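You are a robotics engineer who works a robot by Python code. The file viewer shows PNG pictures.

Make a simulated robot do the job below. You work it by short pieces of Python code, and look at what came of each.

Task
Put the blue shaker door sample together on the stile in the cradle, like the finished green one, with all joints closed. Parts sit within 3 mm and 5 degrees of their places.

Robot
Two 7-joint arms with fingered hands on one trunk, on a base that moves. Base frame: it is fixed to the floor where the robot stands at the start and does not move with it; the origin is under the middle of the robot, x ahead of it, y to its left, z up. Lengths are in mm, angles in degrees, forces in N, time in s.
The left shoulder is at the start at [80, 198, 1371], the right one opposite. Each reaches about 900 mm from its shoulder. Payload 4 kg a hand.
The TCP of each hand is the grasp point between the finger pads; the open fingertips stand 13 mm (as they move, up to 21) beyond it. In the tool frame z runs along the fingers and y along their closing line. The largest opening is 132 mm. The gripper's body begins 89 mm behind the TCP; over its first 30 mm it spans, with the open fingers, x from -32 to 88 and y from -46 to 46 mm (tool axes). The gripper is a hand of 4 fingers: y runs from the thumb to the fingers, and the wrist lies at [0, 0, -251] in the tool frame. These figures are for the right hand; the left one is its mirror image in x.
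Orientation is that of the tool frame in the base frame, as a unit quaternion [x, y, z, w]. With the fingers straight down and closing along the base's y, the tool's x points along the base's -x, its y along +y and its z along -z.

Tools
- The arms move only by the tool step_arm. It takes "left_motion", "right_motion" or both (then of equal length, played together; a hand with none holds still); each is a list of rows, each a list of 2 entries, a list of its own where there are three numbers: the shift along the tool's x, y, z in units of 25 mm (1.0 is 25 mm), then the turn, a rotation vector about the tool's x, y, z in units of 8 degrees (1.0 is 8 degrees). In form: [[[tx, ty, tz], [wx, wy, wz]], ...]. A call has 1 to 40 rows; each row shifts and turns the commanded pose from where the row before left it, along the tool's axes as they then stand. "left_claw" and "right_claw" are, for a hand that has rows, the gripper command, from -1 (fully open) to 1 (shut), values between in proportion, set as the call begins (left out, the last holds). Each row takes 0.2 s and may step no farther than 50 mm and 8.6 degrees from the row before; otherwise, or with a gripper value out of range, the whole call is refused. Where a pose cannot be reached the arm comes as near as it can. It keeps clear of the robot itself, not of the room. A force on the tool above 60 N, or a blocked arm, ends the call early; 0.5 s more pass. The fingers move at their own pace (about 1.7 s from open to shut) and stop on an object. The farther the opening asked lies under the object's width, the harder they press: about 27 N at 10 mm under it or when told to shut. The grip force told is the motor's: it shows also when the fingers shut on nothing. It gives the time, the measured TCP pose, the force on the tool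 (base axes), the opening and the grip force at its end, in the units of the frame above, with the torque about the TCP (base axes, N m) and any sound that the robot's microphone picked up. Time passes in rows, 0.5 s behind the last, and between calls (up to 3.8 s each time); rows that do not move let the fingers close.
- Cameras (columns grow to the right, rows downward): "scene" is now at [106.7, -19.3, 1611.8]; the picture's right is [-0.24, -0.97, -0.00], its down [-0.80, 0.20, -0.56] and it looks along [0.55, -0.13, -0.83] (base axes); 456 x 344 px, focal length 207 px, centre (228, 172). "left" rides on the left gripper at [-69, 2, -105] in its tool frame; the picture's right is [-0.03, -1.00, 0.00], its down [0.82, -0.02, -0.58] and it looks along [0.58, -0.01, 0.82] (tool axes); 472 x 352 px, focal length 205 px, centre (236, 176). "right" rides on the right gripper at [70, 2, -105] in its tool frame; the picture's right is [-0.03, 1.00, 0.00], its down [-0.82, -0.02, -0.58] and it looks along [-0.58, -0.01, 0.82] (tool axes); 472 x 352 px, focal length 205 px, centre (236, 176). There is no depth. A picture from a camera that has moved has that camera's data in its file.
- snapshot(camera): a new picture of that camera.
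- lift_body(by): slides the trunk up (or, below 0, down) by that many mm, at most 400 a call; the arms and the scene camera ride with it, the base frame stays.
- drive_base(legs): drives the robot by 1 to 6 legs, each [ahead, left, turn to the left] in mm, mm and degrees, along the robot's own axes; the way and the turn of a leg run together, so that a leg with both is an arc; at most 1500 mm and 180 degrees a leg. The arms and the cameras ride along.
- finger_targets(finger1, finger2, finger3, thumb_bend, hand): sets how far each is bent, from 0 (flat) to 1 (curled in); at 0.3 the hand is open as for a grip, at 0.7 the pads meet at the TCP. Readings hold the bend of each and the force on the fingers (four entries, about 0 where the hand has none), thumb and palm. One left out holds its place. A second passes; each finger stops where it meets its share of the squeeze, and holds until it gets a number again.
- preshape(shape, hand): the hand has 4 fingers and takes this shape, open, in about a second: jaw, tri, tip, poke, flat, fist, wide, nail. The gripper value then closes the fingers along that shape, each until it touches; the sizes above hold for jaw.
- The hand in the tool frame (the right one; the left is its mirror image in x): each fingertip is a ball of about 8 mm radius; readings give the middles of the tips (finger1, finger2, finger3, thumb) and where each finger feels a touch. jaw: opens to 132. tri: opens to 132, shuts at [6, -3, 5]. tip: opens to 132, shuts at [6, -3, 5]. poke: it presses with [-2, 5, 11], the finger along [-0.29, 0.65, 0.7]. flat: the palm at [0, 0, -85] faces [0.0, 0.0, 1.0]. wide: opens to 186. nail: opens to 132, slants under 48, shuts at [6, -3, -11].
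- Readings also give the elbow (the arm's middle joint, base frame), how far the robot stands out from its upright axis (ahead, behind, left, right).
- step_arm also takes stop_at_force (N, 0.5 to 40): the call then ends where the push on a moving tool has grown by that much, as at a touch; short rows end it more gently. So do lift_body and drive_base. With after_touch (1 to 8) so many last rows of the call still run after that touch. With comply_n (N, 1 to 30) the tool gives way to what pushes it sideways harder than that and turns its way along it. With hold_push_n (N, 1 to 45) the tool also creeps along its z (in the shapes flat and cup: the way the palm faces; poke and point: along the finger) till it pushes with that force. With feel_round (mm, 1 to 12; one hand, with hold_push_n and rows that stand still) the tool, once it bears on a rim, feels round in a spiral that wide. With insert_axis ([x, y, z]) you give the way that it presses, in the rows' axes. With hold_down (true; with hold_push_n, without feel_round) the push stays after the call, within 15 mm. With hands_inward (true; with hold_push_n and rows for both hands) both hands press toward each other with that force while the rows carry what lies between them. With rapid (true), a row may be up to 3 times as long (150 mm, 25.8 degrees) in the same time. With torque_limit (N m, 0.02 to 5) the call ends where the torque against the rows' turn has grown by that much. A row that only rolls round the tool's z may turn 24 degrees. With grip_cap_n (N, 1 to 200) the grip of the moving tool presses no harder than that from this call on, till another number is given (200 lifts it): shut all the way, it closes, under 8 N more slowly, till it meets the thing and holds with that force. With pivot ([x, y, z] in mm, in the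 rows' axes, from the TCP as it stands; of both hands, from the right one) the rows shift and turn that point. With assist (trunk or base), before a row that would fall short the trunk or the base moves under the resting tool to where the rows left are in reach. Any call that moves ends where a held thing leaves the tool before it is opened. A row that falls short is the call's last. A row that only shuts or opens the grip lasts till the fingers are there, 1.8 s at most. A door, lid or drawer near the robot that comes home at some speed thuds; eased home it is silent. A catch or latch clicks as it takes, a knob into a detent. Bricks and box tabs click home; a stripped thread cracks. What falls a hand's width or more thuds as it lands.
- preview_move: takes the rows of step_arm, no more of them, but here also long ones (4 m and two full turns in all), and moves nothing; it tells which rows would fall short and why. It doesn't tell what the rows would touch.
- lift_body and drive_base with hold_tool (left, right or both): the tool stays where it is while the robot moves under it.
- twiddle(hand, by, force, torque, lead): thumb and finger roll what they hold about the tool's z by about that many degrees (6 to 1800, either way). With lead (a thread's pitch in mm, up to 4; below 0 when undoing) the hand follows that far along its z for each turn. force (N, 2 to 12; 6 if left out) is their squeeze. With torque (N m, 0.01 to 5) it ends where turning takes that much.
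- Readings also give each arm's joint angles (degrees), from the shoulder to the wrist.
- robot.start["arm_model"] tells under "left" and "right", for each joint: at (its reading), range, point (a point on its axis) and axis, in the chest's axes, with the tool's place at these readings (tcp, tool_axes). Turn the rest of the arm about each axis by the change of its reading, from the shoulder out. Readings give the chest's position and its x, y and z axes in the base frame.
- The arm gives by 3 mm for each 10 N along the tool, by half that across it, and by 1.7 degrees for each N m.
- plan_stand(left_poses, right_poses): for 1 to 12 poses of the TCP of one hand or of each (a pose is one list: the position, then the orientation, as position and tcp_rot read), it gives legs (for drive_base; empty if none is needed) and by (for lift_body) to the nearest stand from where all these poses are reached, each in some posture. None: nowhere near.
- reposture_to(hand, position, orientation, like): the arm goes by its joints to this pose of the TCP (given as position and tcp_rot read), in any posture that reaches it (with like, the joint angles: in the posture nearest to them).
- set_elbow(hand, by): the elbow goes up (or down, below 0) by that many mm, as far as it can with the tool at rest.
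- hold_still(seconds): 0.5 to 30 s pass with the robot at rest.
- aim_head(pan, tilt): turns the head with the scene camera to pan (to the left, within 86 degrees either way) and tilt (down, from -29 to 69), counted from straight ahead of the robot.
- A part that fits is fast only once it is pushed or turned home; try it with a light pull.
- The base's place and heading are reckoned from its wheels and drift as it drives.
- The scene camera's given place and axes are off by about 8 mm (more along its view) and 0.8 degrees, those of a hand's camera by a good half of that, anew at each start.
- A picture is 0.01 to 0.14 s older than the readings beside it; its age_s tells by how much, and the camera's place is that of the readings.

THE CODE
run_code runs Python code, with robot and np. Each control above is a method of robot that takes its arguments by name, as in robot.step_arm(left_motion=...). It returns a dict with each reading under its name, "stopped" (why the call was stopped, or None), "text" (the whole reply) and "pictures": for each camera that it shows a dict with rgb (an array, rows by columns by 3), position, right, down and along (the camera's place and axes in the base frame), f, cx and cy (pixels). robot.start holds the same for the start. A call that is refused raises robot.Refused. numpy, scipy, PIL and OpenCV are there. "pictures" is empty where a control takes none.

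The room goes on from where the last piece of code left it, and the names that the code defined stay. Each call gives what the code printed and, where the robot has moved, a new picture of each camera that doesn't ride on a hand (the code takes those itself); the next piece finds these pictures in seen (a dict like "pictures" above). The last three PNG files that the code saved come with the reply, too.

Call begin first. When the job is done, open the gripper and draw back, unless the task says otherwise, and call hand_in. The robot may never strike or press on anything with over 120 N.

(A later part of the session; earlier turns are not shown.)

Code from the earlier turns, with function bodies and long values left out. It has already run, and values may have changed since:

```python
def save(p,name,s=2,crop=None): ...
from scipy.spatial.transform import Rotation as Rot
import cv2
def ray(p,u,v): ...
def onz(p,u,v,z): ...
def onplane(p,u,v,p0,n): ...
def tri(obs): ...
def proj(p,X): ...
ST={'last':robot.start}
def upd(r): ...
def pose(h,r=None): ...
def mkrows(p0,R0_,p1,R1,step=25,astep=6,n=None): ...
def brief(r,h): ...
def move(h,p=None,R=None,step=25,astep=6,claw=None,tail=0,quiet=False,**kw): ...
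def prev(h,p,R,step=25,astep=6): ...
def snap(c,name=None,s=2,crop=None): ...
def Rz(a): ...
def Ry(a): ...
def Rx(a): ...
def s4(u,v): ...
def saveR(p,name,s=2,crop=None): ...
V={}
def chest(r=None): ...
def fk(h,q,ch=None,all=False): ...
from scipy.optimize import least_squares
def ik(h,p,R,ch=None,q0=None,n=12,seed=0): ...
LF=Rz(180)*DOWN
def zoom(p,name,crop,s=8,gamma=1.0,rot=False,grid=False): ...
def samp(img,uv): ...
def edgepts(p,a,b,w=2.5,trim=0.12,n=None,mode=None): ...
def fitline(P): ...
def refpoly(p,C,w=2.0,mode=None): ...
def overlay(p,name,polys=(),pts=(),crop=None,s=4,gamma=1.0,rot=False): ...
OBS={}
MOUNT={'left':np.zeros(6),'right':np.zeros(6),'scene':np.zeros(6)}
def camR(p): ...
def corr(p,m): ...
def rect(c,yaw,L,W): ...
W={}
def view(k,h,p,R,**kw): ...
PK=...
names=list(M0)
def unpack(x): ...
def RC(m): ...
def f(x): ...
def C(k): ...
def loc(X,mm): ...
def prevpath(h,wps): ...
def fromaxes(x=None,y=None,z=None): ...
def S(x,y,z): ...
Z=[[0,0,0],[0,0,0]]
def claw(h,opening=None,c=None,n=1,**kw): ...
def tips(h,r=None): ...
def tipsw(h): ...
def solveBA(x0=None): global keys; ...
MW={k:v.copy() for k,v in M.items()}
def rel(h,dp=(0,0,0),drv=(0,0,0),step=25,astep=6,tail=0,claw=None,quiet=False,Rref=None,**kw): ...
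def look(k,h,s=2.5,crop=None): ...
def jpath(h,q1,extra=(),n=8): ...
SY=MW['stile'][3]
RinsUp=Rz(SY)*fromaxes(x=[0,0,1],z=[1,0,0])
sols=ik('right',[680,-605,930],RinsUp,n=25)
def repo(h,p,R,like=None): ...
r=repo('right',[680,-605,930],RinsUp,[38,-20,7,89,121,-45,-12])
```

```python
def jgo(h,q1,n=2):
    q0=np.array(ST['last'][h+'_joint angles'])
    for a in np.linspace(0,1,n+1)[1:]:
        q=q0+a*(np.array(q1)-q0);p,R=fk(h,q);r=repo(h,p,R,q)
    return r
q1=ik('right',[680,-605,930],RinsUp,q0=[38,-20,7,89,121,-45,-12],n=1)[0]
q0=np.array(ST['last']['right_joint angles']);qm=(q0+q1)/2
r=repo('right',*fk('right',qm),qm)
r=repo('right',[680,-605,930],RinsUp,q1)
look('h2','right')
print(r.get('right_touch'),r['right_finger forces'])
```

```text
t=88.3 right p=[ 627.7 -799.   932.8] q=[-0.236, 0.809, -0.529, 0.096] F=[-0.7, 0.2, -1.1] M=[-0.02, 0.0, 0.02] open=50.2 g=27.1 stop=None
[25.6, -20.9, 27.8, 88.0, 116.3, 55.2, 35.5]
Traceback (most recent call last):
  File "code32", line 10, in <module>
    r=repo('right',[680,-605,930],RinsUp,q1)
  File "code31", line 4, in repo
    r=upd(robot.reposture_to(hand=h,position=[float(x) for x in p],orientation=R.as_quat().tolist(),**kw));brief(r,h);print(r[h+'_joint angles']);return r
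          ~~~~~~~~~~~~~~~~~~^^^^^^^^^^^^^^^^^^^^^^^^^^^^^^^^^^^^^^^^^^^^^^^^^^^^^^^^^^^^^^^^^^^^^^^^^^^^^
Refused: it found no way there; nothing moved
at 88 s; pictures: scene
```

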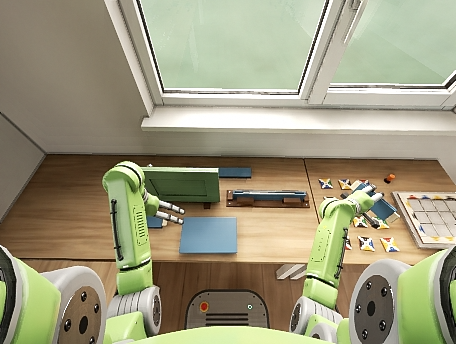

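```python
print(prevpath('right',[([680,-605,930],RinsUp,8)]))
print(prevpath('right',[(S(-5,-141,110),RinsUp,8),(S(-5,-141,60),RinsUp,2)]))
q=RinsUp.as_quat().tolist()
print(robot.plan_stand(right_poses=[S(-5,-141,110).tolist()+q,S(-5,-141,55).tolist()+q])['text'])
RinsUpL=Rz(SY)*fromaxes(x=[0,0,-1],z=[1,0,0]);ql=RinsUpL.as_quat().tolist()
print(robot.plan_stand(left_poses=[S(-5,141,110).tolist()+ql,S(-5,141,55).tolist()+ql])['text'])
print(robot.plan_stand(right_poses=[S(-5,141,110).tolist()+q,S(-5,141,55).tolist()+q])['text'])
```

```text
[8]
every row is in reach
right fingertips at the last pose, as now bent (base frame): [[683.0, -639.0, 950.0], [683.0, -638.0, 914.0], [683.0, -574.0, 914.0], [683.0, -573.0, 950.0]]
[8, 10]
every row is in reach
right fingertips at the last pose, as now bent (base frame): [[737.0, -639.0, 860.0], [737.0, -638.0, 824.0], [738.0, -574.0, 824.0], [737.0, -573.0, 860.0]]
legs: []
by: -100.0
legs: []
by: -200.0
legs: []
by: -100.0
at 88 s; pictures: scene
```

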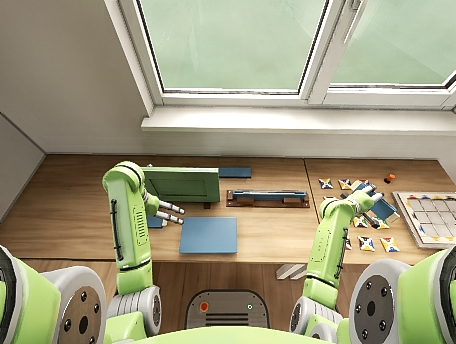

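```python
r=move('right',[700,-605,920],RinsUp,step=15,astep=4,tail=1);print(r['right_joint angles'],r['right_elbow'])
look('h2','right')
print(r.get('right_touch'),r['right_finger forces'])
```

```text
t=94.5 right p=[ 700.9 -604.5  921.4] q=[0.704, -0.006, 0.71, 0.006] F=[0.4, -0.5, -0.6] M=[0.04, 0.03, 0.01] open=50.2 g=26.6 stop=None
[34.7, -14.5, 1.2, 88.1, -78.8, 42.8, 142.2] [211.7, -441.0, 1036.0]
[[17.8, 28.9, 5.1], [-18.2, 28.6, 5.3], [-17.5, -27.9, 4.5], [17.8, -28.0, 2.5]] [24.4, 23.7, 34.3, 0.0, 29.5, 0.0]
at 95 s; pictures: scene, h2.png
```

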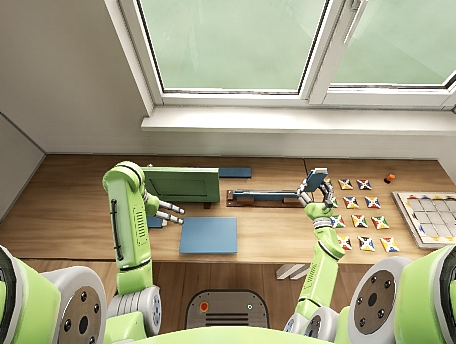

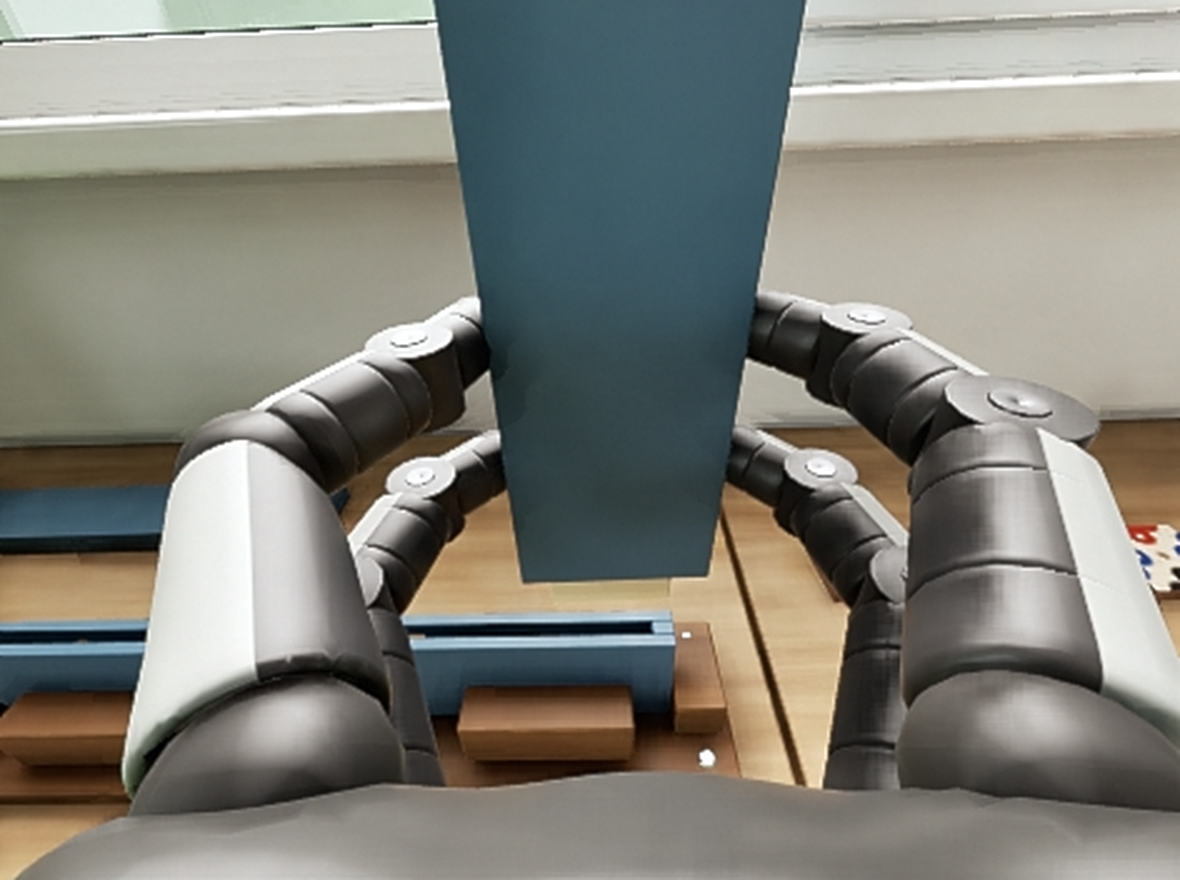

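```python
def lineobs(p,a,b,w=2.0,trim=0.08,mode=None,s=2.5):
    a=np.array(a,float)/s;b=np.array(b,float)/s
    for it in range(2):
        l=fitline(edgepts(p,a,b,w if it==0 else 1.25,trim=trim,mode=mode))
        a=a-l[:2]*(l[:2]@a+l[2]);b=b-l[:2]*(l[:2]@b+l[2])
    return np.array([a,b])
def lineres(c,A,B,obs):
    o=np.array(c['position']);n=np.cross(A-o,B-o);n/=np.linalg.norm(n)
    nn=np.hypot(n@c['right'],n@c['down'])
    return np.array([(n@c['along']*c['f']+n@c['right']*(u-c['cx'])+n@c['down']*(v-c['cy']))/nn for u,v in obs])
def camtool(q):
    """corrected camera in the tool frame"""
    p,R=q['pose'];c=corr(q,MOUNT[q['hand']]);d=dict(c)
    d['position']=R.inv().apply(c['position']-p)
    for k in('right','down','along'):d[k]=R.inv().apply(c[k])
    return d
for k in ('c1','c2','c6','h1','h2'):
    d=camtool(W[k]);print(k,d['position'],np.round(d['along'],4).tolist(),np.round(d['right'],4).tolist())
for k in('h1','h2'):
    d=camtool(W[k])
    ls=[lineobs(W[k],(436,5),(523,575)),lineobs(W[k],(804,5),(711,570)),lineobs(W[k],(525,584),(709,578))]
    def g(x):
        R=Rot.from_rotvec(np.radians(x[3:]));P=x[:3]+R.apply([[70,-28.3,-9.3],[-70,-28.3,-9.3],[-70,28.3,-9.3],[70,28.3,-9.3]])
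        return np.r_[lineres(d,P[0],P[1],ls[0])/0.2,lineres(d,P[3],P[2],ls[1])/0.2,lineres(d,P[1],P[2],ls[2])/0.2,x[3]/2]
    s=least_squares(g,[10,0,5,0,0,0]);print(k,s.x.round(2).tolist(),s.cost,np.sqrt(np.diag(np.linalg.inv(s.jac.T@s.jac))).round(2).tolist())
print(prevpath('left',[([560,-150,1020],Rz(-45)*LF,5),([700,-390,900],Rz(-80)*LF,8),([735,-400,870],Rz(-90)*LF,2)]))
```

```text
c1 [  64.9   -4.2 -107.7] [-0.5725, -0.0199, 0.8197] [-0.031, 0.9995, 0.0026]
c2 [  66.8   -3.2 -107.2] [-0.5755, -0.0198, 0.8176] [-0.03, 0.9995, 0.0031]
c6 [  67.7   -3.5 -107.1] [-0.5749, -0.021, 0.8179] [-0.0307, 0.9995, 0.004]
h1 [  64.4   -4.2 -105.2] [-0.5773, -0.0206, 0.8163] [-0.0298, 0.9995, 0.0041]
h2 [  66.2   -2.5 -108. ] [-0.5755, -0.0205, 0.8176] [-0.0295, 0.9996, 0.0043]
h1 [9.06, -0.28, 5.76, 1.23, 0.17, 0.32] 0.19364186328297978 [0.49, 0.06, 0.22, 0.27, 0.19, 0.05]
h2 [11.86, 1.32, 3.51, 1.89, 0.29, 0.44] 0.45582442607465795 [0.49, 0.06, 0.22, 0.27, 0.19, 0.05]
[5, 13, 15]
every row is in reach
left fingertips at the last pose, as now bent (base frame): [[633.0, -383.0, 883.0], [634.0, -419.0, 883.0], [838.0, -418.0, 883.0], [836.0, -382.0, 884.0]]
at 95 s; pictures: scene
```

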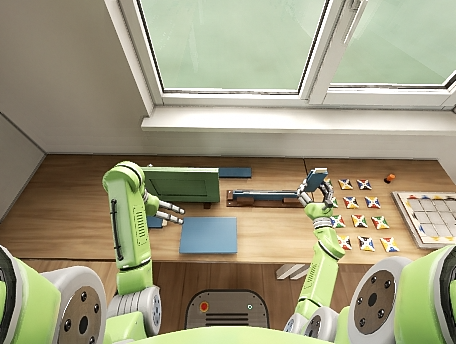

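```python
rows=[]
for k in W:
    q=W[k];p,R=q['pose'];a=R.inv().apply(q['position']-p);Rc=R.inv()*Rot.from_matrix(camR(q));rows.append(a)
    print(k,a,Rc.as_rotvec(degrees=True).round(2).tolist())
print(np.mean(rows,0),np.std(rows,0))
for i in range(3):
    r=robot.hold_still(seconds=0.5);q=robot.snapshot(camera='right')
    print(r['right_position'],r['right_tcp_rot'],r['right_joint angles'],r['chest position'],q['pictures']['right']['position'],fk('right',r['right_joint angles'],chest(r))[0])
print(q['text'])
```

```text
c1 [  69.     1.2 -105.7] [-27.29, -27.85, 88.34]
c2 [  70.9    2.1 -105.2] [-27.44, -28.02, 88.24]
c3 [  71.6    0.5 -103.5] [-27.6, -28.08, 88.36]
c4 [  69.5    0.4 -105.3] [-27.46, -28.11, 88.34]
c5 [  69.7    2.3 -103.4] [-27.38, -27.98, 88.28]
c6 [  71.7    1.8 -105.1] [-27.36, -28.04, 88.27]
c7 [  69.4    2.6 -105. ] [-27.44, -28.09, 88.0]
c8 [  68.7   -0.9 -105.9] [-27.44, -28.05, 88.37]
p1 [  69.2    1.2 -104.7] [-27.15, -28.05, 88.3]
h1 [  68.5    1.2 -103.2] [-27.49, -28.16, 88.19]
h2 [  70.3    2.9 -106. ] [-27.39, -28.06, 88.19]
[  69.9    1.4 -104.8] [1.1 1.1 1. ]
[700.7, -604.4, 921.5] [0.704, -0.007, 0.71, 0.005] [34.7, -14.5, 1.2, 88.1, -78.9, 42.9, 142.3] [171.2, -266.3, 1369.3] [ 594.1 -605.7  990.9] [ 697.6 -603.6  923.1]
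[700.7, -604.4, 921.5] [0.704, -0.008, 0.71, 0.006] [34.7, -14.5, 1.2, 88.1, -78.8, 42.9, 142.3] [171.2, -266.3, 1369.3] [ 594.1 -605.7  990.9] [ 697.6 -603.7  923.3]
[700.7, -604.4, 921.5] [0.704, -0.007, 0.71, 0.005] [34.7, -14.5, 1.2, 88.1, -78.8, 42.9, 142.3] [171.2, -266.3, 1369.3] [ 594.1 -605.7  990.9] [ 697.6 -603.7  923.3]
taken
at 97 s; pictures: scene
```

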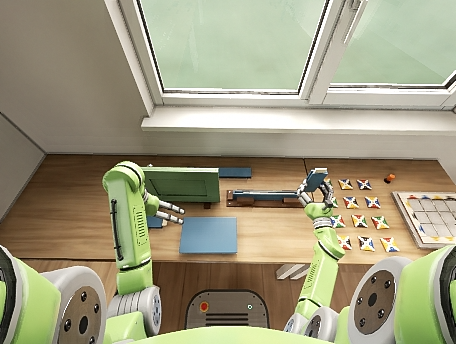

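```python
NOM={'right':(np.array([69.9,1.7,-104.9]),Rot.concatenate([W[k]['pose'][1].inv()*Rot.from_matrix(camR(W[k])) for k in W]).mean())}
Mx=np.diag([-1,1,1]);Rn=NOM['right'][1].as_matrix()
print(np.round(Rn.T,3).tolist())
RnL=Mx@Rn@np.diag([-1,1,1]);print(np.round(RnL.T,3).tolist())
NOM['left']=(np.array([-69.4,1.8,-104.9]),Rot.from_matrix(RnL))
for k in ('l1','l2','l3','l4','l5'):
    q,(p,R)=V[k];print(R.inv().apply(q['position']-p),(NOM['left'][1].inv()*R.inv()*Rot.from_matrix(camR(q))).as_rotvec(degrees=True).round(2).tolist())
move('right',S(-5,-141.5,95),RinsUp,step=15,tail=1)
look('h3','right')
move('left',[560,-150,1020],Rz(-45)*LF)
view('d1','left',[690,-390,900],Rz(-80)*LF)
view('d2','left',[741,-440,850],Rz(-91)*LF)
```

```text
[[-0.025, 1.0, -0.001], [-0.816, -0.021, -0.578], [-0.577, -0.014, 0.816]]
[[-0.025, -1.0, 0.001], [0.816, -0.021, -0.578], [0.577, -0.014, 0.816]]
[ -70.6    1.2 -103.6] [-0.1, 0.06, -0.0]
[ -69.9    3.  -105.3] [-0.01, 0.08, 0.1]
[ -70.8    1.9 -104.3] [-0.11, 0.03, 0.0]
[ -70.6    0.4 -103.6] [0.04, 0.04, -0.06]
[ -68.7    1.3 -105. ] [0.04, -0.0, -0.15]
t=98.0 right p=[ 732.3 -605.1  875.7] q=[0.708, -0.007, 0.707, 0.004] F=[0.4, 0.2, -1.6] M=[-0.03, 0.03, 0.01] open=50.2 g=27.2 stop=None
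t=100.5 left p=[ 559.3 -152.6 1020.4] q=[0.923, -0.384, 0.0, -0.005] F=[-0.5, 0.2, 0.4] M=[0.0, 0.02, -0.01] open=186.1 g=0.1 stop=None
t=103.8 left p=[ 692.1 -389.7  901.4] q=[0.767, -0.641, 0.0, 0.004] F=[0.0, 0.5, -0.6] M=[0.01, 0.02, -0.02] open=186.1 g=0.0 stop=None
t=105.6 left p=[ 728.8 -426.3  865.3] q=[0.72, -0.694, 0.001, 0.002] F=[0.4, 0.4, -0.7] M=[0.01, -0.01, -0.02] open=186.1 g=0.1 stop=None
at 106 s; pictures: scene, h3.png, d1.png, d2.png
```

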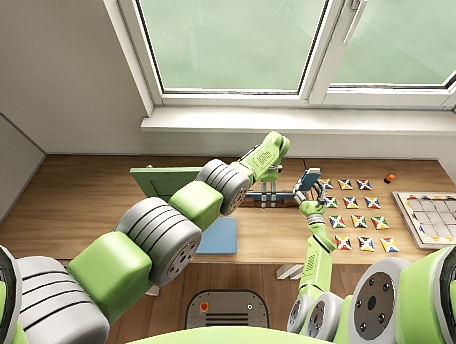

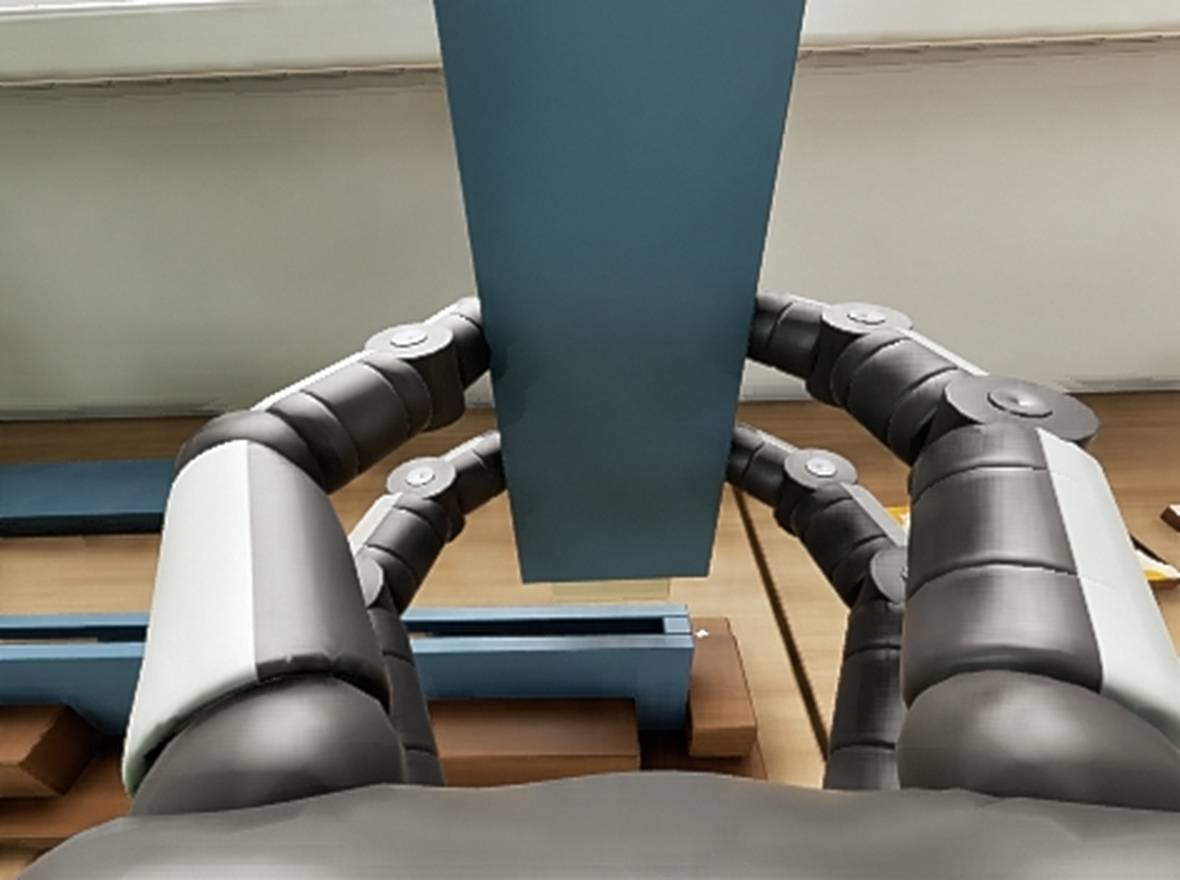

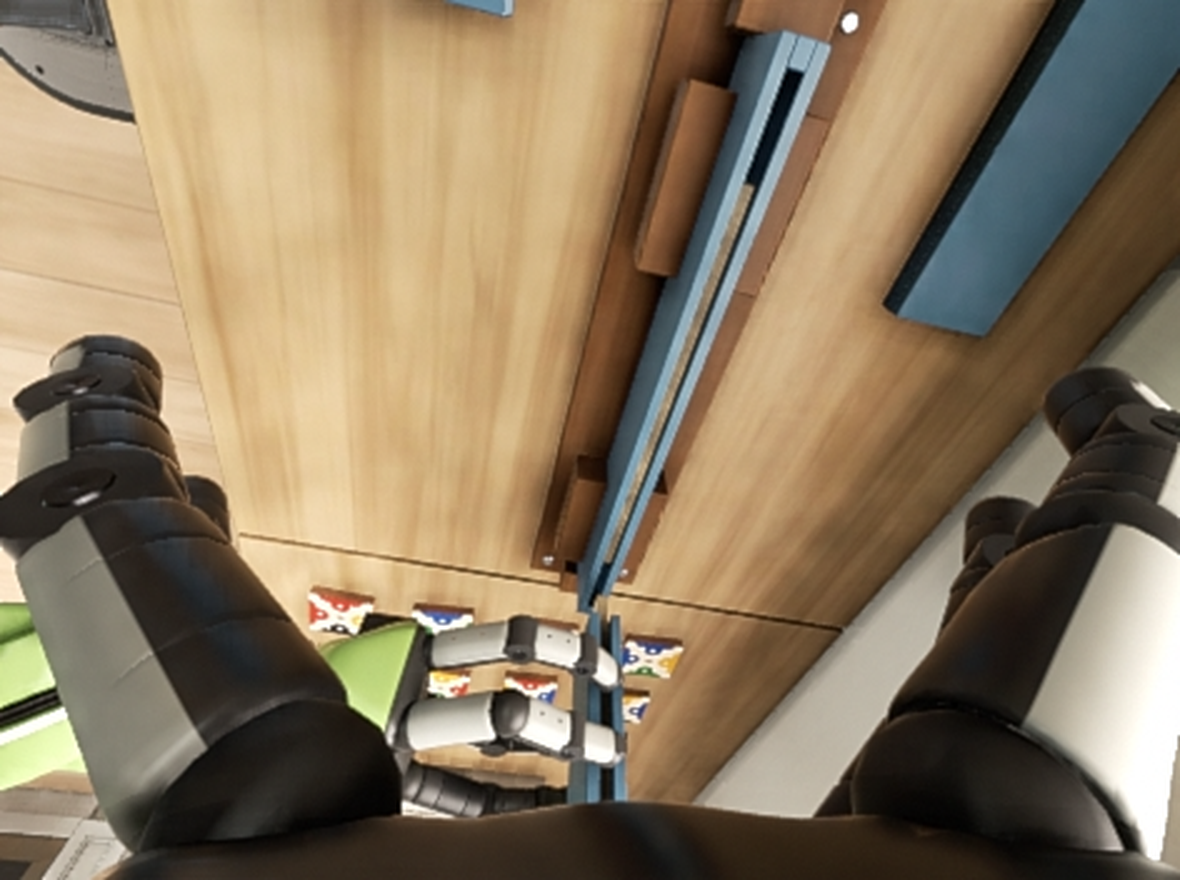

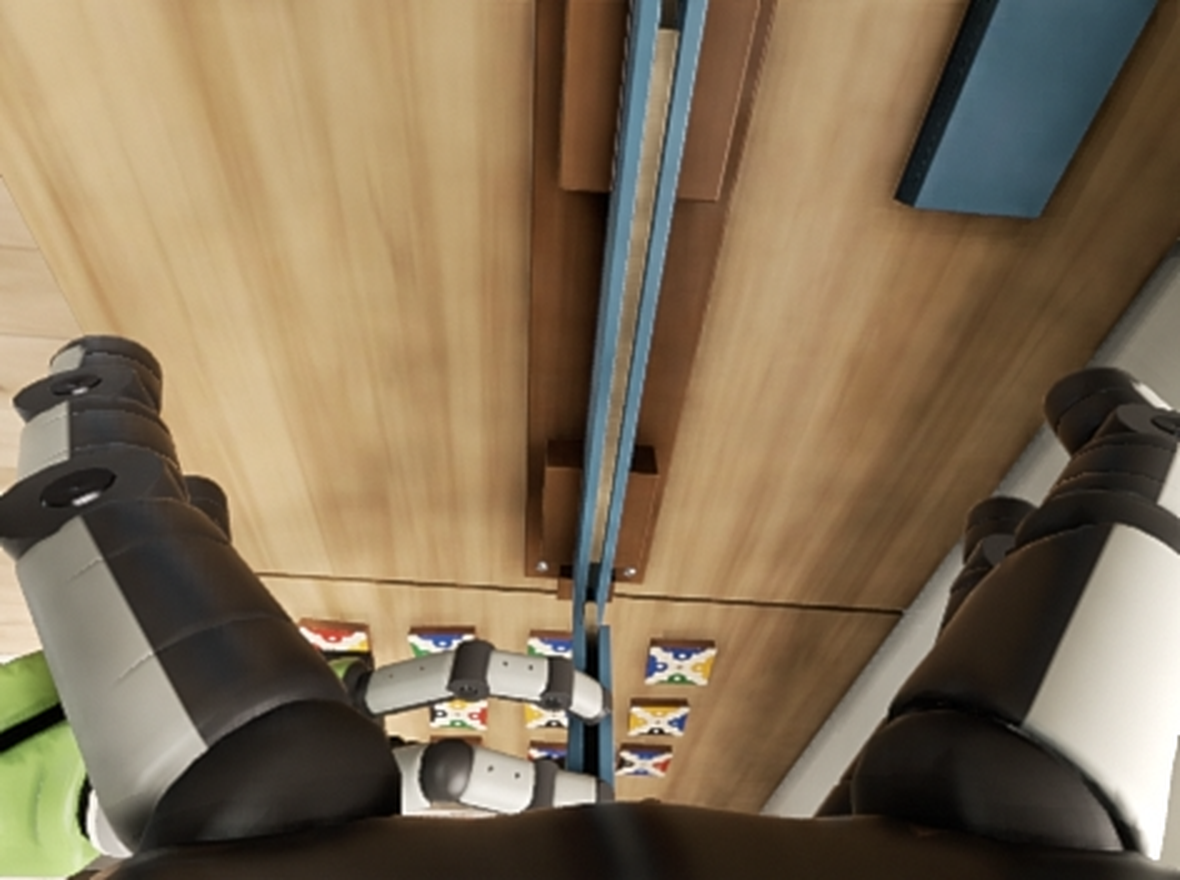

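```python
print(W['d2']['pose'][0],ST['last']['left_joint angles'])
zoom(W['d2'],'a.png',(205,200,275,300),10,0.7)
zoom(W['d1'],'b.png',(205,200,275,300),10,0.7)
zoom(W['h3'],'c.png',(195,215,305,305),10,0.8)
```

```text
[ 729.7 -425.9  864.4] [-36.6, 62.4, -4.2, 15.8, 154.5, 87.7, 13.0]
at 106 s; pictures: a.png, b.png, c.png
```

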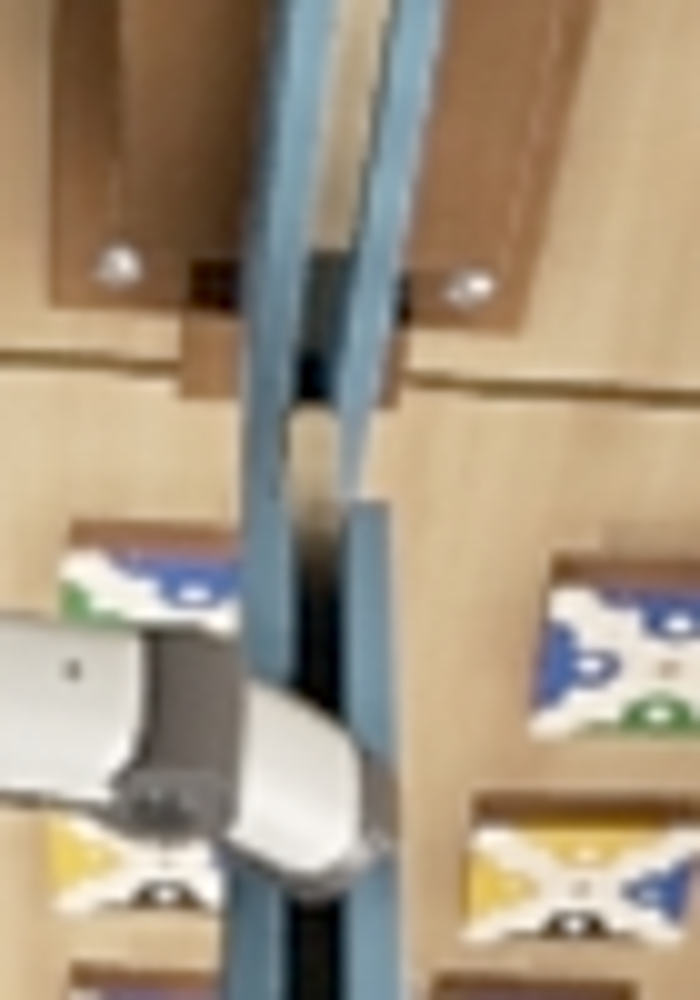

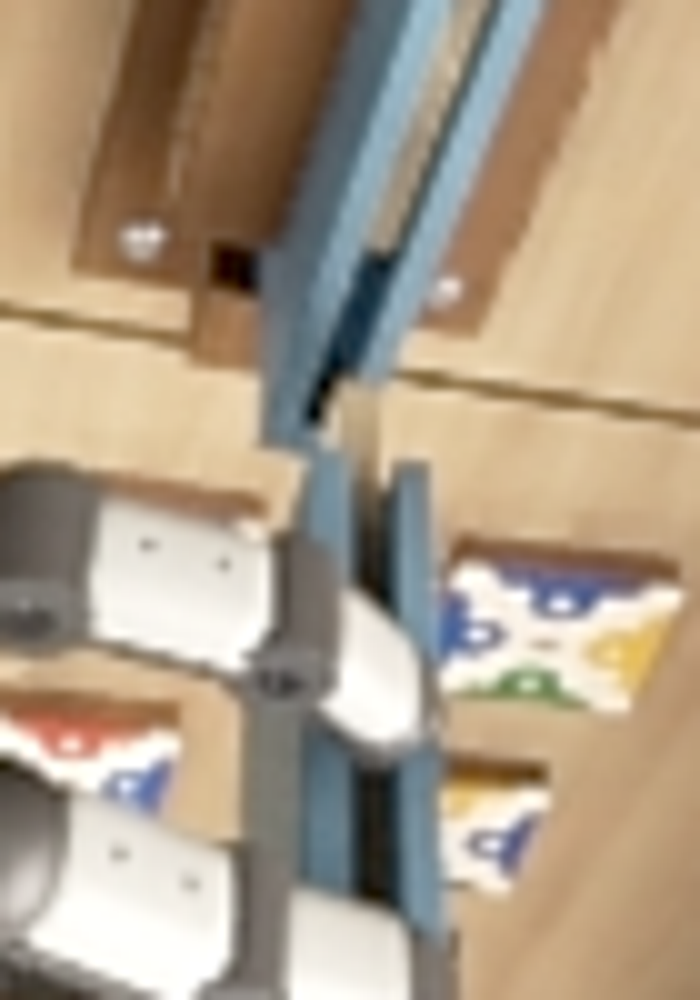

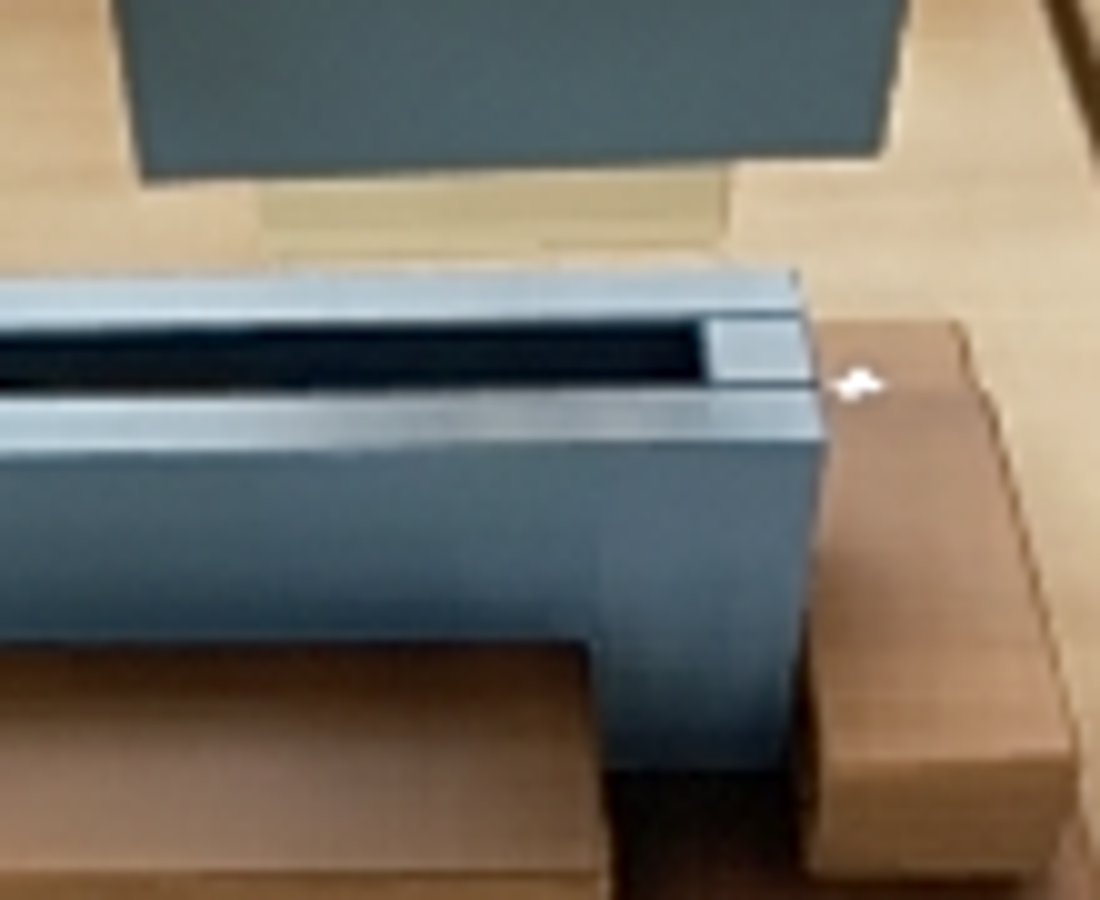

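```python
def fused(q):
    if 'fz' in q:return q['fz']
    d={k:q[k] for k in('f','cx','cy')};Rc=Rot.from_matrix(camR(q));pc=np.array(q['position'],float)
    if q.get('hand') in NOM:
        p,R=q['pose'];t,Rn=NOM[q['hand']];pc=(pc+p+R.apply(t))/2;Rc=Rot.concatenate([Rc,R*Rn]).mean()
    d['position']=pc;d['R']=Rc.as_matrix();d['right'],d['down'],d['along']=d['R'].T;q['fz']=d;return d
def rvm(v):return cv2.Rodrigues(np.radians(np.array(v,float)))[0]
def camof(k,m):
    d=dict(fused(W[k]));R=d['R'];d['position']=d['position']+R@m[:3];R=R@rvm(m[3:]);d['R']=R;d['right'],d['down'],d['along']=R.T;return d
class BA:
    def __init__(s):s.P={};s.pr={};s.obs=[];s.extra=[]
    def par(s,n,v,sig=None):
        s.P[n]=np.atleast_1d(np.array(v,float))
        if sig is not None:s.pr[n]=(s.P[n].copy(),np.broadcast_to(np.array(sig,float),s.P[n].shape).copy())
    def view(s,k):
        if 'v_'+k not in s.P:s.par('v_'+k,np.zeros(6),[.55]*3+[.07]*3 if W[k]['hand']!='scene' else [1]*3+[.12]*3)
    def cam(s,k,P=None):
        P=P or s.P;return camof(k,P['m_'+W[k]['hand']]+P.get('v_'+k,0))
    def X(s,o,fn,P=None):
        P=P or s.P;x=P[o];R=rvm(x[3:6]) if len(x)==6 else rvm([0,0,x[3]])
        l=np.array(fn(P) if callable(fn) else fn,float);return x[:3]+l@R.T
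    def pt(s,k,o,fn,uv,sig=0.5,sc=2.5):s.view(k);s.obs.append((k,o,fn,np.array(uv,float)/sc,sig,'p'))
    def ln(s,k,o,fn,uv,sig=0.3):s.view(k);s.obs.append((k,o,fn,np.array(uv,float),sig,'l'))
    def res1(s,ob,P,cams):
        k,o,fn,uv,sig,t=ob
        if k not in cams:cams[k]=s.cam(k,P)
        X=s.X(o,fn,P)
        return ((proj(cams[k],X)-uv).ravel() if t=='p' else lineres(cams[k],X[0],X[1],uv))/sig
    def solve(s,free=None,views=None,show=()):
        free=list(free or s.P);obs=[o for o in s.obs if views is None or o[0] in views]
        sz=np.cumsum([0]+[len(s.P[n]) for n in free])
        def un(x):
            P=dict(s.P);P.update({n:x[sz[i]:sz[i+1]] for i,n in enumerate(free)});return P
        def f(x):
            P=un(x);cams={};r=np.concatenate([s.res1(o,P,cams) for o in obs])
            r=np.sign(r)*np.sqrt(8*(np.sqrt(1+r*r/4)-1)+1e-30)
            return np.concatenate([r]+[(P[n]-s.pr[n][0])/s.pr[n][1] for n in free if n in s.pr]+[np.atleast_1d(e(P)) for e in s.extra])
        r=least_squares(f,np.concatenate([s.P[n] for n in free]),method='lm',x_scale=1.0,diff_step=None,ftol=1e-6);s.P=un(r.x)
        s.cov=np.linalg.pinv(r.jac.T@r.jac);s.free=free;s.sz=sz
        sd=np.sqrt(np.diag(s.cov));print('cost',round(r.cost,1),len(r.fun),len(r.x))
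        for i,n in enumerate(free):
            if n in show or (not show and not n.startswith('v_')):print(n,s.P[n].round(2).tolist(),sd[sz[i]:sz[i+1]].round(2).tolist())
        cams={}
        for o in obs:
            e=s.res1(o,s.P,cams)
            if np.abs(e).max()>3:print('  outlier',o[0],o[1],(o[3]*2.5).round(0).tolist(),(e*o[4]).round(1))
B=BA()
B.par('m_right',np.zeros(6),[3.5]*3+[.35]*3);B.par('m_left',np.zeros(6),[3.5]*3+[.35]*3);B.par('m_scene',np.zeros(6),[7]*3+[.7]*3)
for n in names:
    if n!='groove':B.par(n,MW[n][:4])
    B.par('d_'+n,MW[n][4:6],20)
CS=np.array([[-.5,-.5],[-.5,.5],[.5,.5],[.5,-.5]])
def cfn(n,i):return lambda P:[CS[i][0]*P['d_'+n][1],CS[i][1]*P['d_'+n][0],0]
def addpk(k,d):
    for n,dd in d.items():
        for i,uv in dd.items():B.pt(k,'stile' if n=='groove' else n,cfn(n,i),uv)
for k in PK:addpk(k,PK[k])
addpk('h2',{'stile':{0:(674,644),3:(668,613)},'groove':{0:(655,634),3:(652,622)}})
z3=lambda u,v:((195+u/10)*2.5,(215+v/10)*2.5)
addpk('h3',{'stile':{0:z3(828,440),3:z3(797,269)},'groove':{0:z3(709,385),3:z3(700,318)}})
zd=lambda u,v:((205+u/10)*2.5,(200+v/10)*2.5)
addpk('d1',{'stile':{1:(784,31),2:(831,43),0:zd(266,445)},'groove':{1:(788,68),2:(804,72)},'base':{0:zd(70,270),3:zd(476,337)},'st2':{0:(896,318),3:(985,337)},'panel':{3:(507,15)}})
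addpk('d2',{'base':{0:zd(48,305),3:zd(520,333)},'st2':{0:(914,208),3:(1038,218)}})
def efn(n,i,j):return lambda P:[cfn(n,i)(P),cfn(n,j)(P)]
def autoline(k,o,fn,t0=0.05,t1=0.95,w=1.8,sig=0.3,mode=None,add=True):
    X=B.X(o,fn);c=B.cam(k);a,b=proj(c,[X[0]+t0*(X[1]-X[0]),X[0]+t1*(X[1]-X[0])])
    l=lineobs(W[k],a,b,w=w,trim=0.0,s=1,mode=mode)
    if add:B.ln(k,o,fn,l,sig)
    return l
B.ln('d2','stile',efn('stile',2,3),lineobs(W['d2'],(705,20),(612,570)))
B.ln('d2','stile',efn('groove',0,1),lineobs(W['d2'],(656,40),(590,550)))
B.ln('d1','stile',efn('stile',2,3),lineobs(W['d1'],(825,57),(617,570)))
# left rail views (old stand) help the left mount
for k in('l1','l3','l4','l5'):
    W[k]=V[k][0];W[k]['hand']='left';W[k]['pose']=V[k][1]
B.par('railL0',[624,100,730,-1.1])
for k in('l1','l3','l4','l5'):
    for i in range(4):
        if k=='l5' and i in(1,2):continue
        B.pt(k,'railL0',cfn('rail',i),OBS[k][i],sc=1)
B.extra.append(lambda P:[(P['rail'][2]-730.0)/0.8,(P['st2'][2]-P['rail'][2])/0.2,(P['railL0'][2]-P['rail'][2])/0.5])
import time;t=time.time();B.solve();print(time.time()-t)
```

```text
cost 85.7 379 156
m_right [-5.03, 4.69, 1.23, 0.19, -0.4, 0.16] [0.48, 0.47, 0.54, 0.1, 0.1, 0.09]
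m_left [-2.78, -2.12, -1.71, -0.44, 0.03, -0.18] [0.79, 0.99, 0.72, 0.15, 0.14, 0.13]
m_scene [0.0, 0.0, 0.0, 0.0, 0.0, 0.0] [7.0, 7.0, 7.0, 0.7, 0.7, 0.7]
stile [741.59, -463.74, 779.15, -1.02] [0.36, 0.28, 0.53, 0.1]
d_stile [339.55, 18.38] [0.7, 0.2]
d_groove [320.89, 6.92] [0.68, 0.22]
base [741.12, -463.76, 721.65, -1.12] [0.39, 0.36, 0.7, 0.11]
d_base [397.56, 88.08] [0.97, 0.37]
rail [579.29, -507.03, 729.22, 17.28] [0.41, 0.38, 0.47, 0.14]
d_rail [139.06, 56.45] [0.39, 0.24]
st2 [894.56, -225.14, 729.24, -0.49] [0.76, 1.04, 0.5, 0.17]
d_st2 [338.22, 56.63] [1.79, 0.43]
panel [559.59, -187.36, 739.65, -0.16] [0.9, 1.24, 0.79, 0.22]
d_panel [240.5, 153.62] [2.0, 1.05]
railL0 [623.15, 98.12, 729.17, -0.9] [0.65, 0.67, 0.6, 0.25]
  outlier d2 stile [[654.0, 40.0], [592.0, 550.0]] [-1.1  0.1]
16.212071180343628
at 106 s; pictures: none, as the robot has not moved
```

```python
TH=18.5;WD=56.6;RLN=139.3;GW=6.9
def Sx(x,y,z):return B.X('stile',[x,y,z])
def inS(X):return Rz(-B.P['stile'][3]).apply(np.array(X)-B.P['stile'][:3])
def poseS(o):
    x=B.P[o];return inS(x[:3]).round(2).tolist(),(Rz(-B.P['stile'][3])*Rot.from_rotvec(x[3:],degrees=True)).as_rotvec(degrees=True).round(2).tolist()
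def heldfront(k,o,pl=((436,5),(523,575)),pr=((804,5),(711,570)),pb=((525,584),(709,578))):
    B.ln(k,o,[[-TH/2,WD/2,0],[-TH/2,WD/2,140]],lineobs(W[k],*pl),0.25)
    B.ln(k,o,[[-TH/2,-WD/2,0],[-TH/2,-WD/2,140]],lineobs(W[k],*pr),0.25)
    B.ln(k,o,[[-TH/2,WD/2,0],[-TH/2,-WD/2,0]],lineobs(W[k],*pb),0.25)
B.par('rA',np.r_[Sx(0,-141.5,35),0,0,-1])
heldfront('h3','rA')
B.pt('d2','rA',[TH/2,WD/2,0],zd(389,502));B.pt('d1','rA',[TH/2,WD/2,0],zd(428,464))
B.pt('d1','rA',[GW/2,WD/2,0],zd(394,461),sig=0.7);B.pt('d2','rA',[GW/2,WD/2,0],zd(346,500),sig=0.7)
B.pt('d2','rA',[0,19,-19.5],zd(315,403),sig=0.7)
B.ln('d2','rA',[[GW/2,WD/2,0],[GW/2,WD/2,140]],np.array([zd(345,560),zd(344,980)])/2.5,0.4)
B.ln('d2','rA',[[-GW/2,WD/2,0],[-GW/2,WD/2,140]],np.array([zd(295,570),zd(285,980)])/2.5,0.4)
B.solve(free=['rA','v_h3','v_d1','v_d2','m_left','stile'],views=['h3','d1','d2','c2','c3','c4','c6','l3','l4','l5','l1'],show=['rA','v_h3','v_d2','stile'])
print(poseS('rA'))
def boxedges(o,lo,hi):
    c=np.array([[x,y,z] for x in(lo[0],hi[0]) for y in(lo[1],hi[1]) for z in(lo[2],hi[2])]);X=B.X(o,c)
    return [X[[i,j]] for i in range(8) for j in range(i) if bin(i^j).count('1')==1]
def drawm(k,name,segs,crop,s=8,gamma=0.8):
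    c=B.cam(k);ps=[]
    for e in segs:
        z=(e-c['position'])@c['along']
        if z.max()<10:continue
        if z.min()<10:
            a,b=(e[0],e[1]) if z[0]>z[1] else (e[1],e[0]);e=np.array([a,a+(b-a)*(z.max()-10)/(z.max()-z.min())])
        ps.append(proj(c,e))
    return overlay(W[k],name,ps,crop=crop,s=s,gamma=gamma)
def stilesegs():
    L=B.P['d_stile'][0]/2;G=B.P['d_groove'][0]/2
    return boxedges('stile',[-TH/2,-L,0],[TH/2,L,0])+boxedges('stile',[-GW/2,-G,0],[GW/2,G,0])
def railsegs(o):return boxedges(o,[-TH/2,-WD/2,0],[TH/2,WD/2,RLN])+boxedges(o,[-3.2,-19.7,-19.7],[3.2,19.7,0])
drawm('d2','a.png',stilesegs()+railsegs('rA'),(205,200,275,300),10)
drawm('h3','b.png',stilesegs()+railsegs('rA'),(195,215,305,305),10)
```

```text
cost 46.9 203 34
rA [737.78, -606.01, 816.92, 0.71, -0.36, 1.1] [0.31, 0.27, 0.41, 0.09, 0.19, 0.32]
v_h3 [0.1, -0.03, -0.12, 0.01, 0.0, -0.01] [0.3, 0.32, 0.44, 0.06, 0.07, 0.07]
v_d2 [-0.02, 0.31, 0.07, -0.03, -0.0, 0.01] [0.32, 0.38, 0.43, 0.06, 0.06, 0.06]
stile [741.62, -463.74, 779.17, -1.03] [0.09, 0.11, 0.19, 0.03]
  outlier d2 stile [[654.0, 40.0], [592.0, 550.0]] [-1.1  0.1]
([-1.28, -142.32, 37.75], [0.71, -0.35, 2.13])
at 106 s; pictures: a.png, b.png
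```

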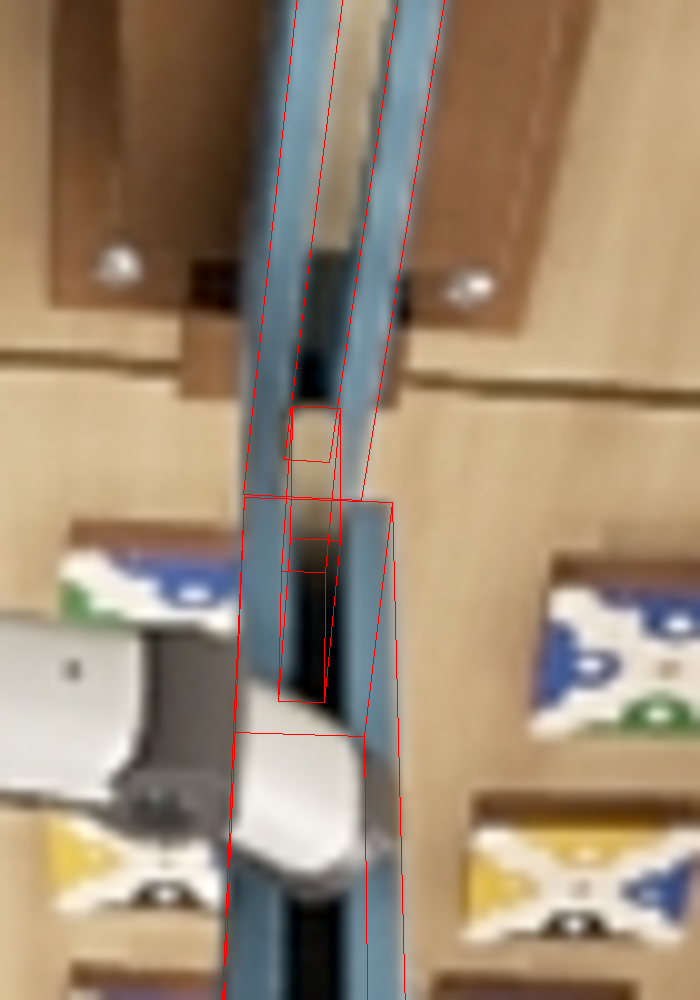

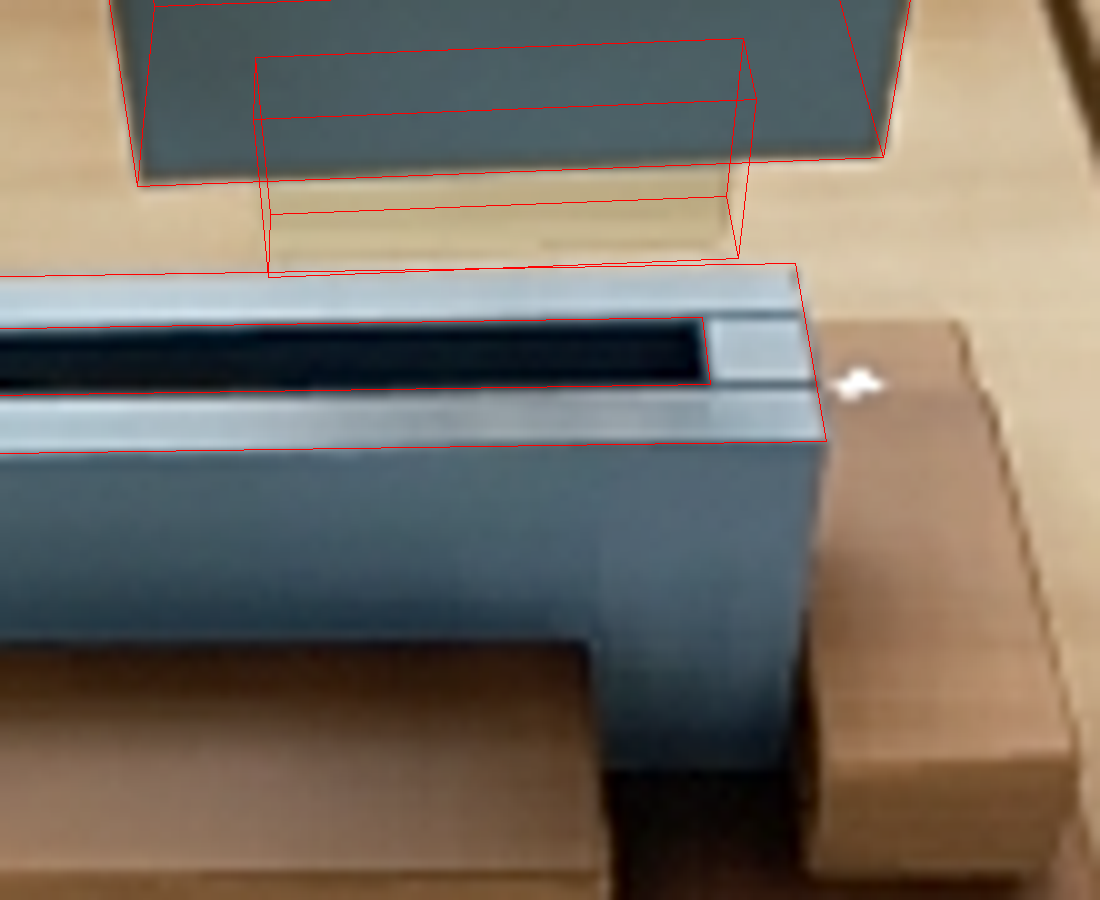

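```python
def objmove(h,o,tgt,trv=(0,0,0),**kw):
    """move held object o (BA pose) to stile-frame position tgt and rotation trv"""
    x=B.P[o];Ro=Rot.from_rotvec(x[3:],degrees=True);Rt=Rz(B.P['stile'][3])*Rot.from_rotvec(trv,degrees=True);pt=Sx(*tgt)
    dR=Rt*Ro.inv();p,R=pose(h);p1=pt+dR.apply(p-x[:3])
    print('shift',p1-p,'turn',dR.as_rotvec(degrees=True).round(2))
    B.P[o]=np.r_[pt,Rt.as_rotvec(degrees=True)]
    return rel(h,p1-p,dR.as_rotvec(degrees=True),**kw)
objmove('right','rA',[0,-141.3,24],step=4,tail=2)
look('h4','right');look('d3','left')
B.view('h4');B.view('d3');B.P['v_d3']=B.P['v_d2'].copy();B.P['v_h4']=B.P['v_h3'].copy()
zoom(W['d3'],'a.png',(205,200,275,300),10,0.7)
zoom(W['h4'],'b.png',(195,215,305,305),10,0.8)
drawm('h4','c.png',stilesegs()+railsegs('rA'),(195,215,305,305),10)
```

```text
shift [  1.7   1.9 -13.7] turn [-0.7  0.4 -2.1]
t=108.2 right p=[ 733.3 -605.7  863.2] q=[0.711, -0.017, 0.702, 0.024] F=[-1.1, 0.1, -1.3] M=[-0.01, 0.0, -0.02] open=50.1 g=27.0 stop=None
at 109 s; pictures: scene, a.png, b.png, c.png
```

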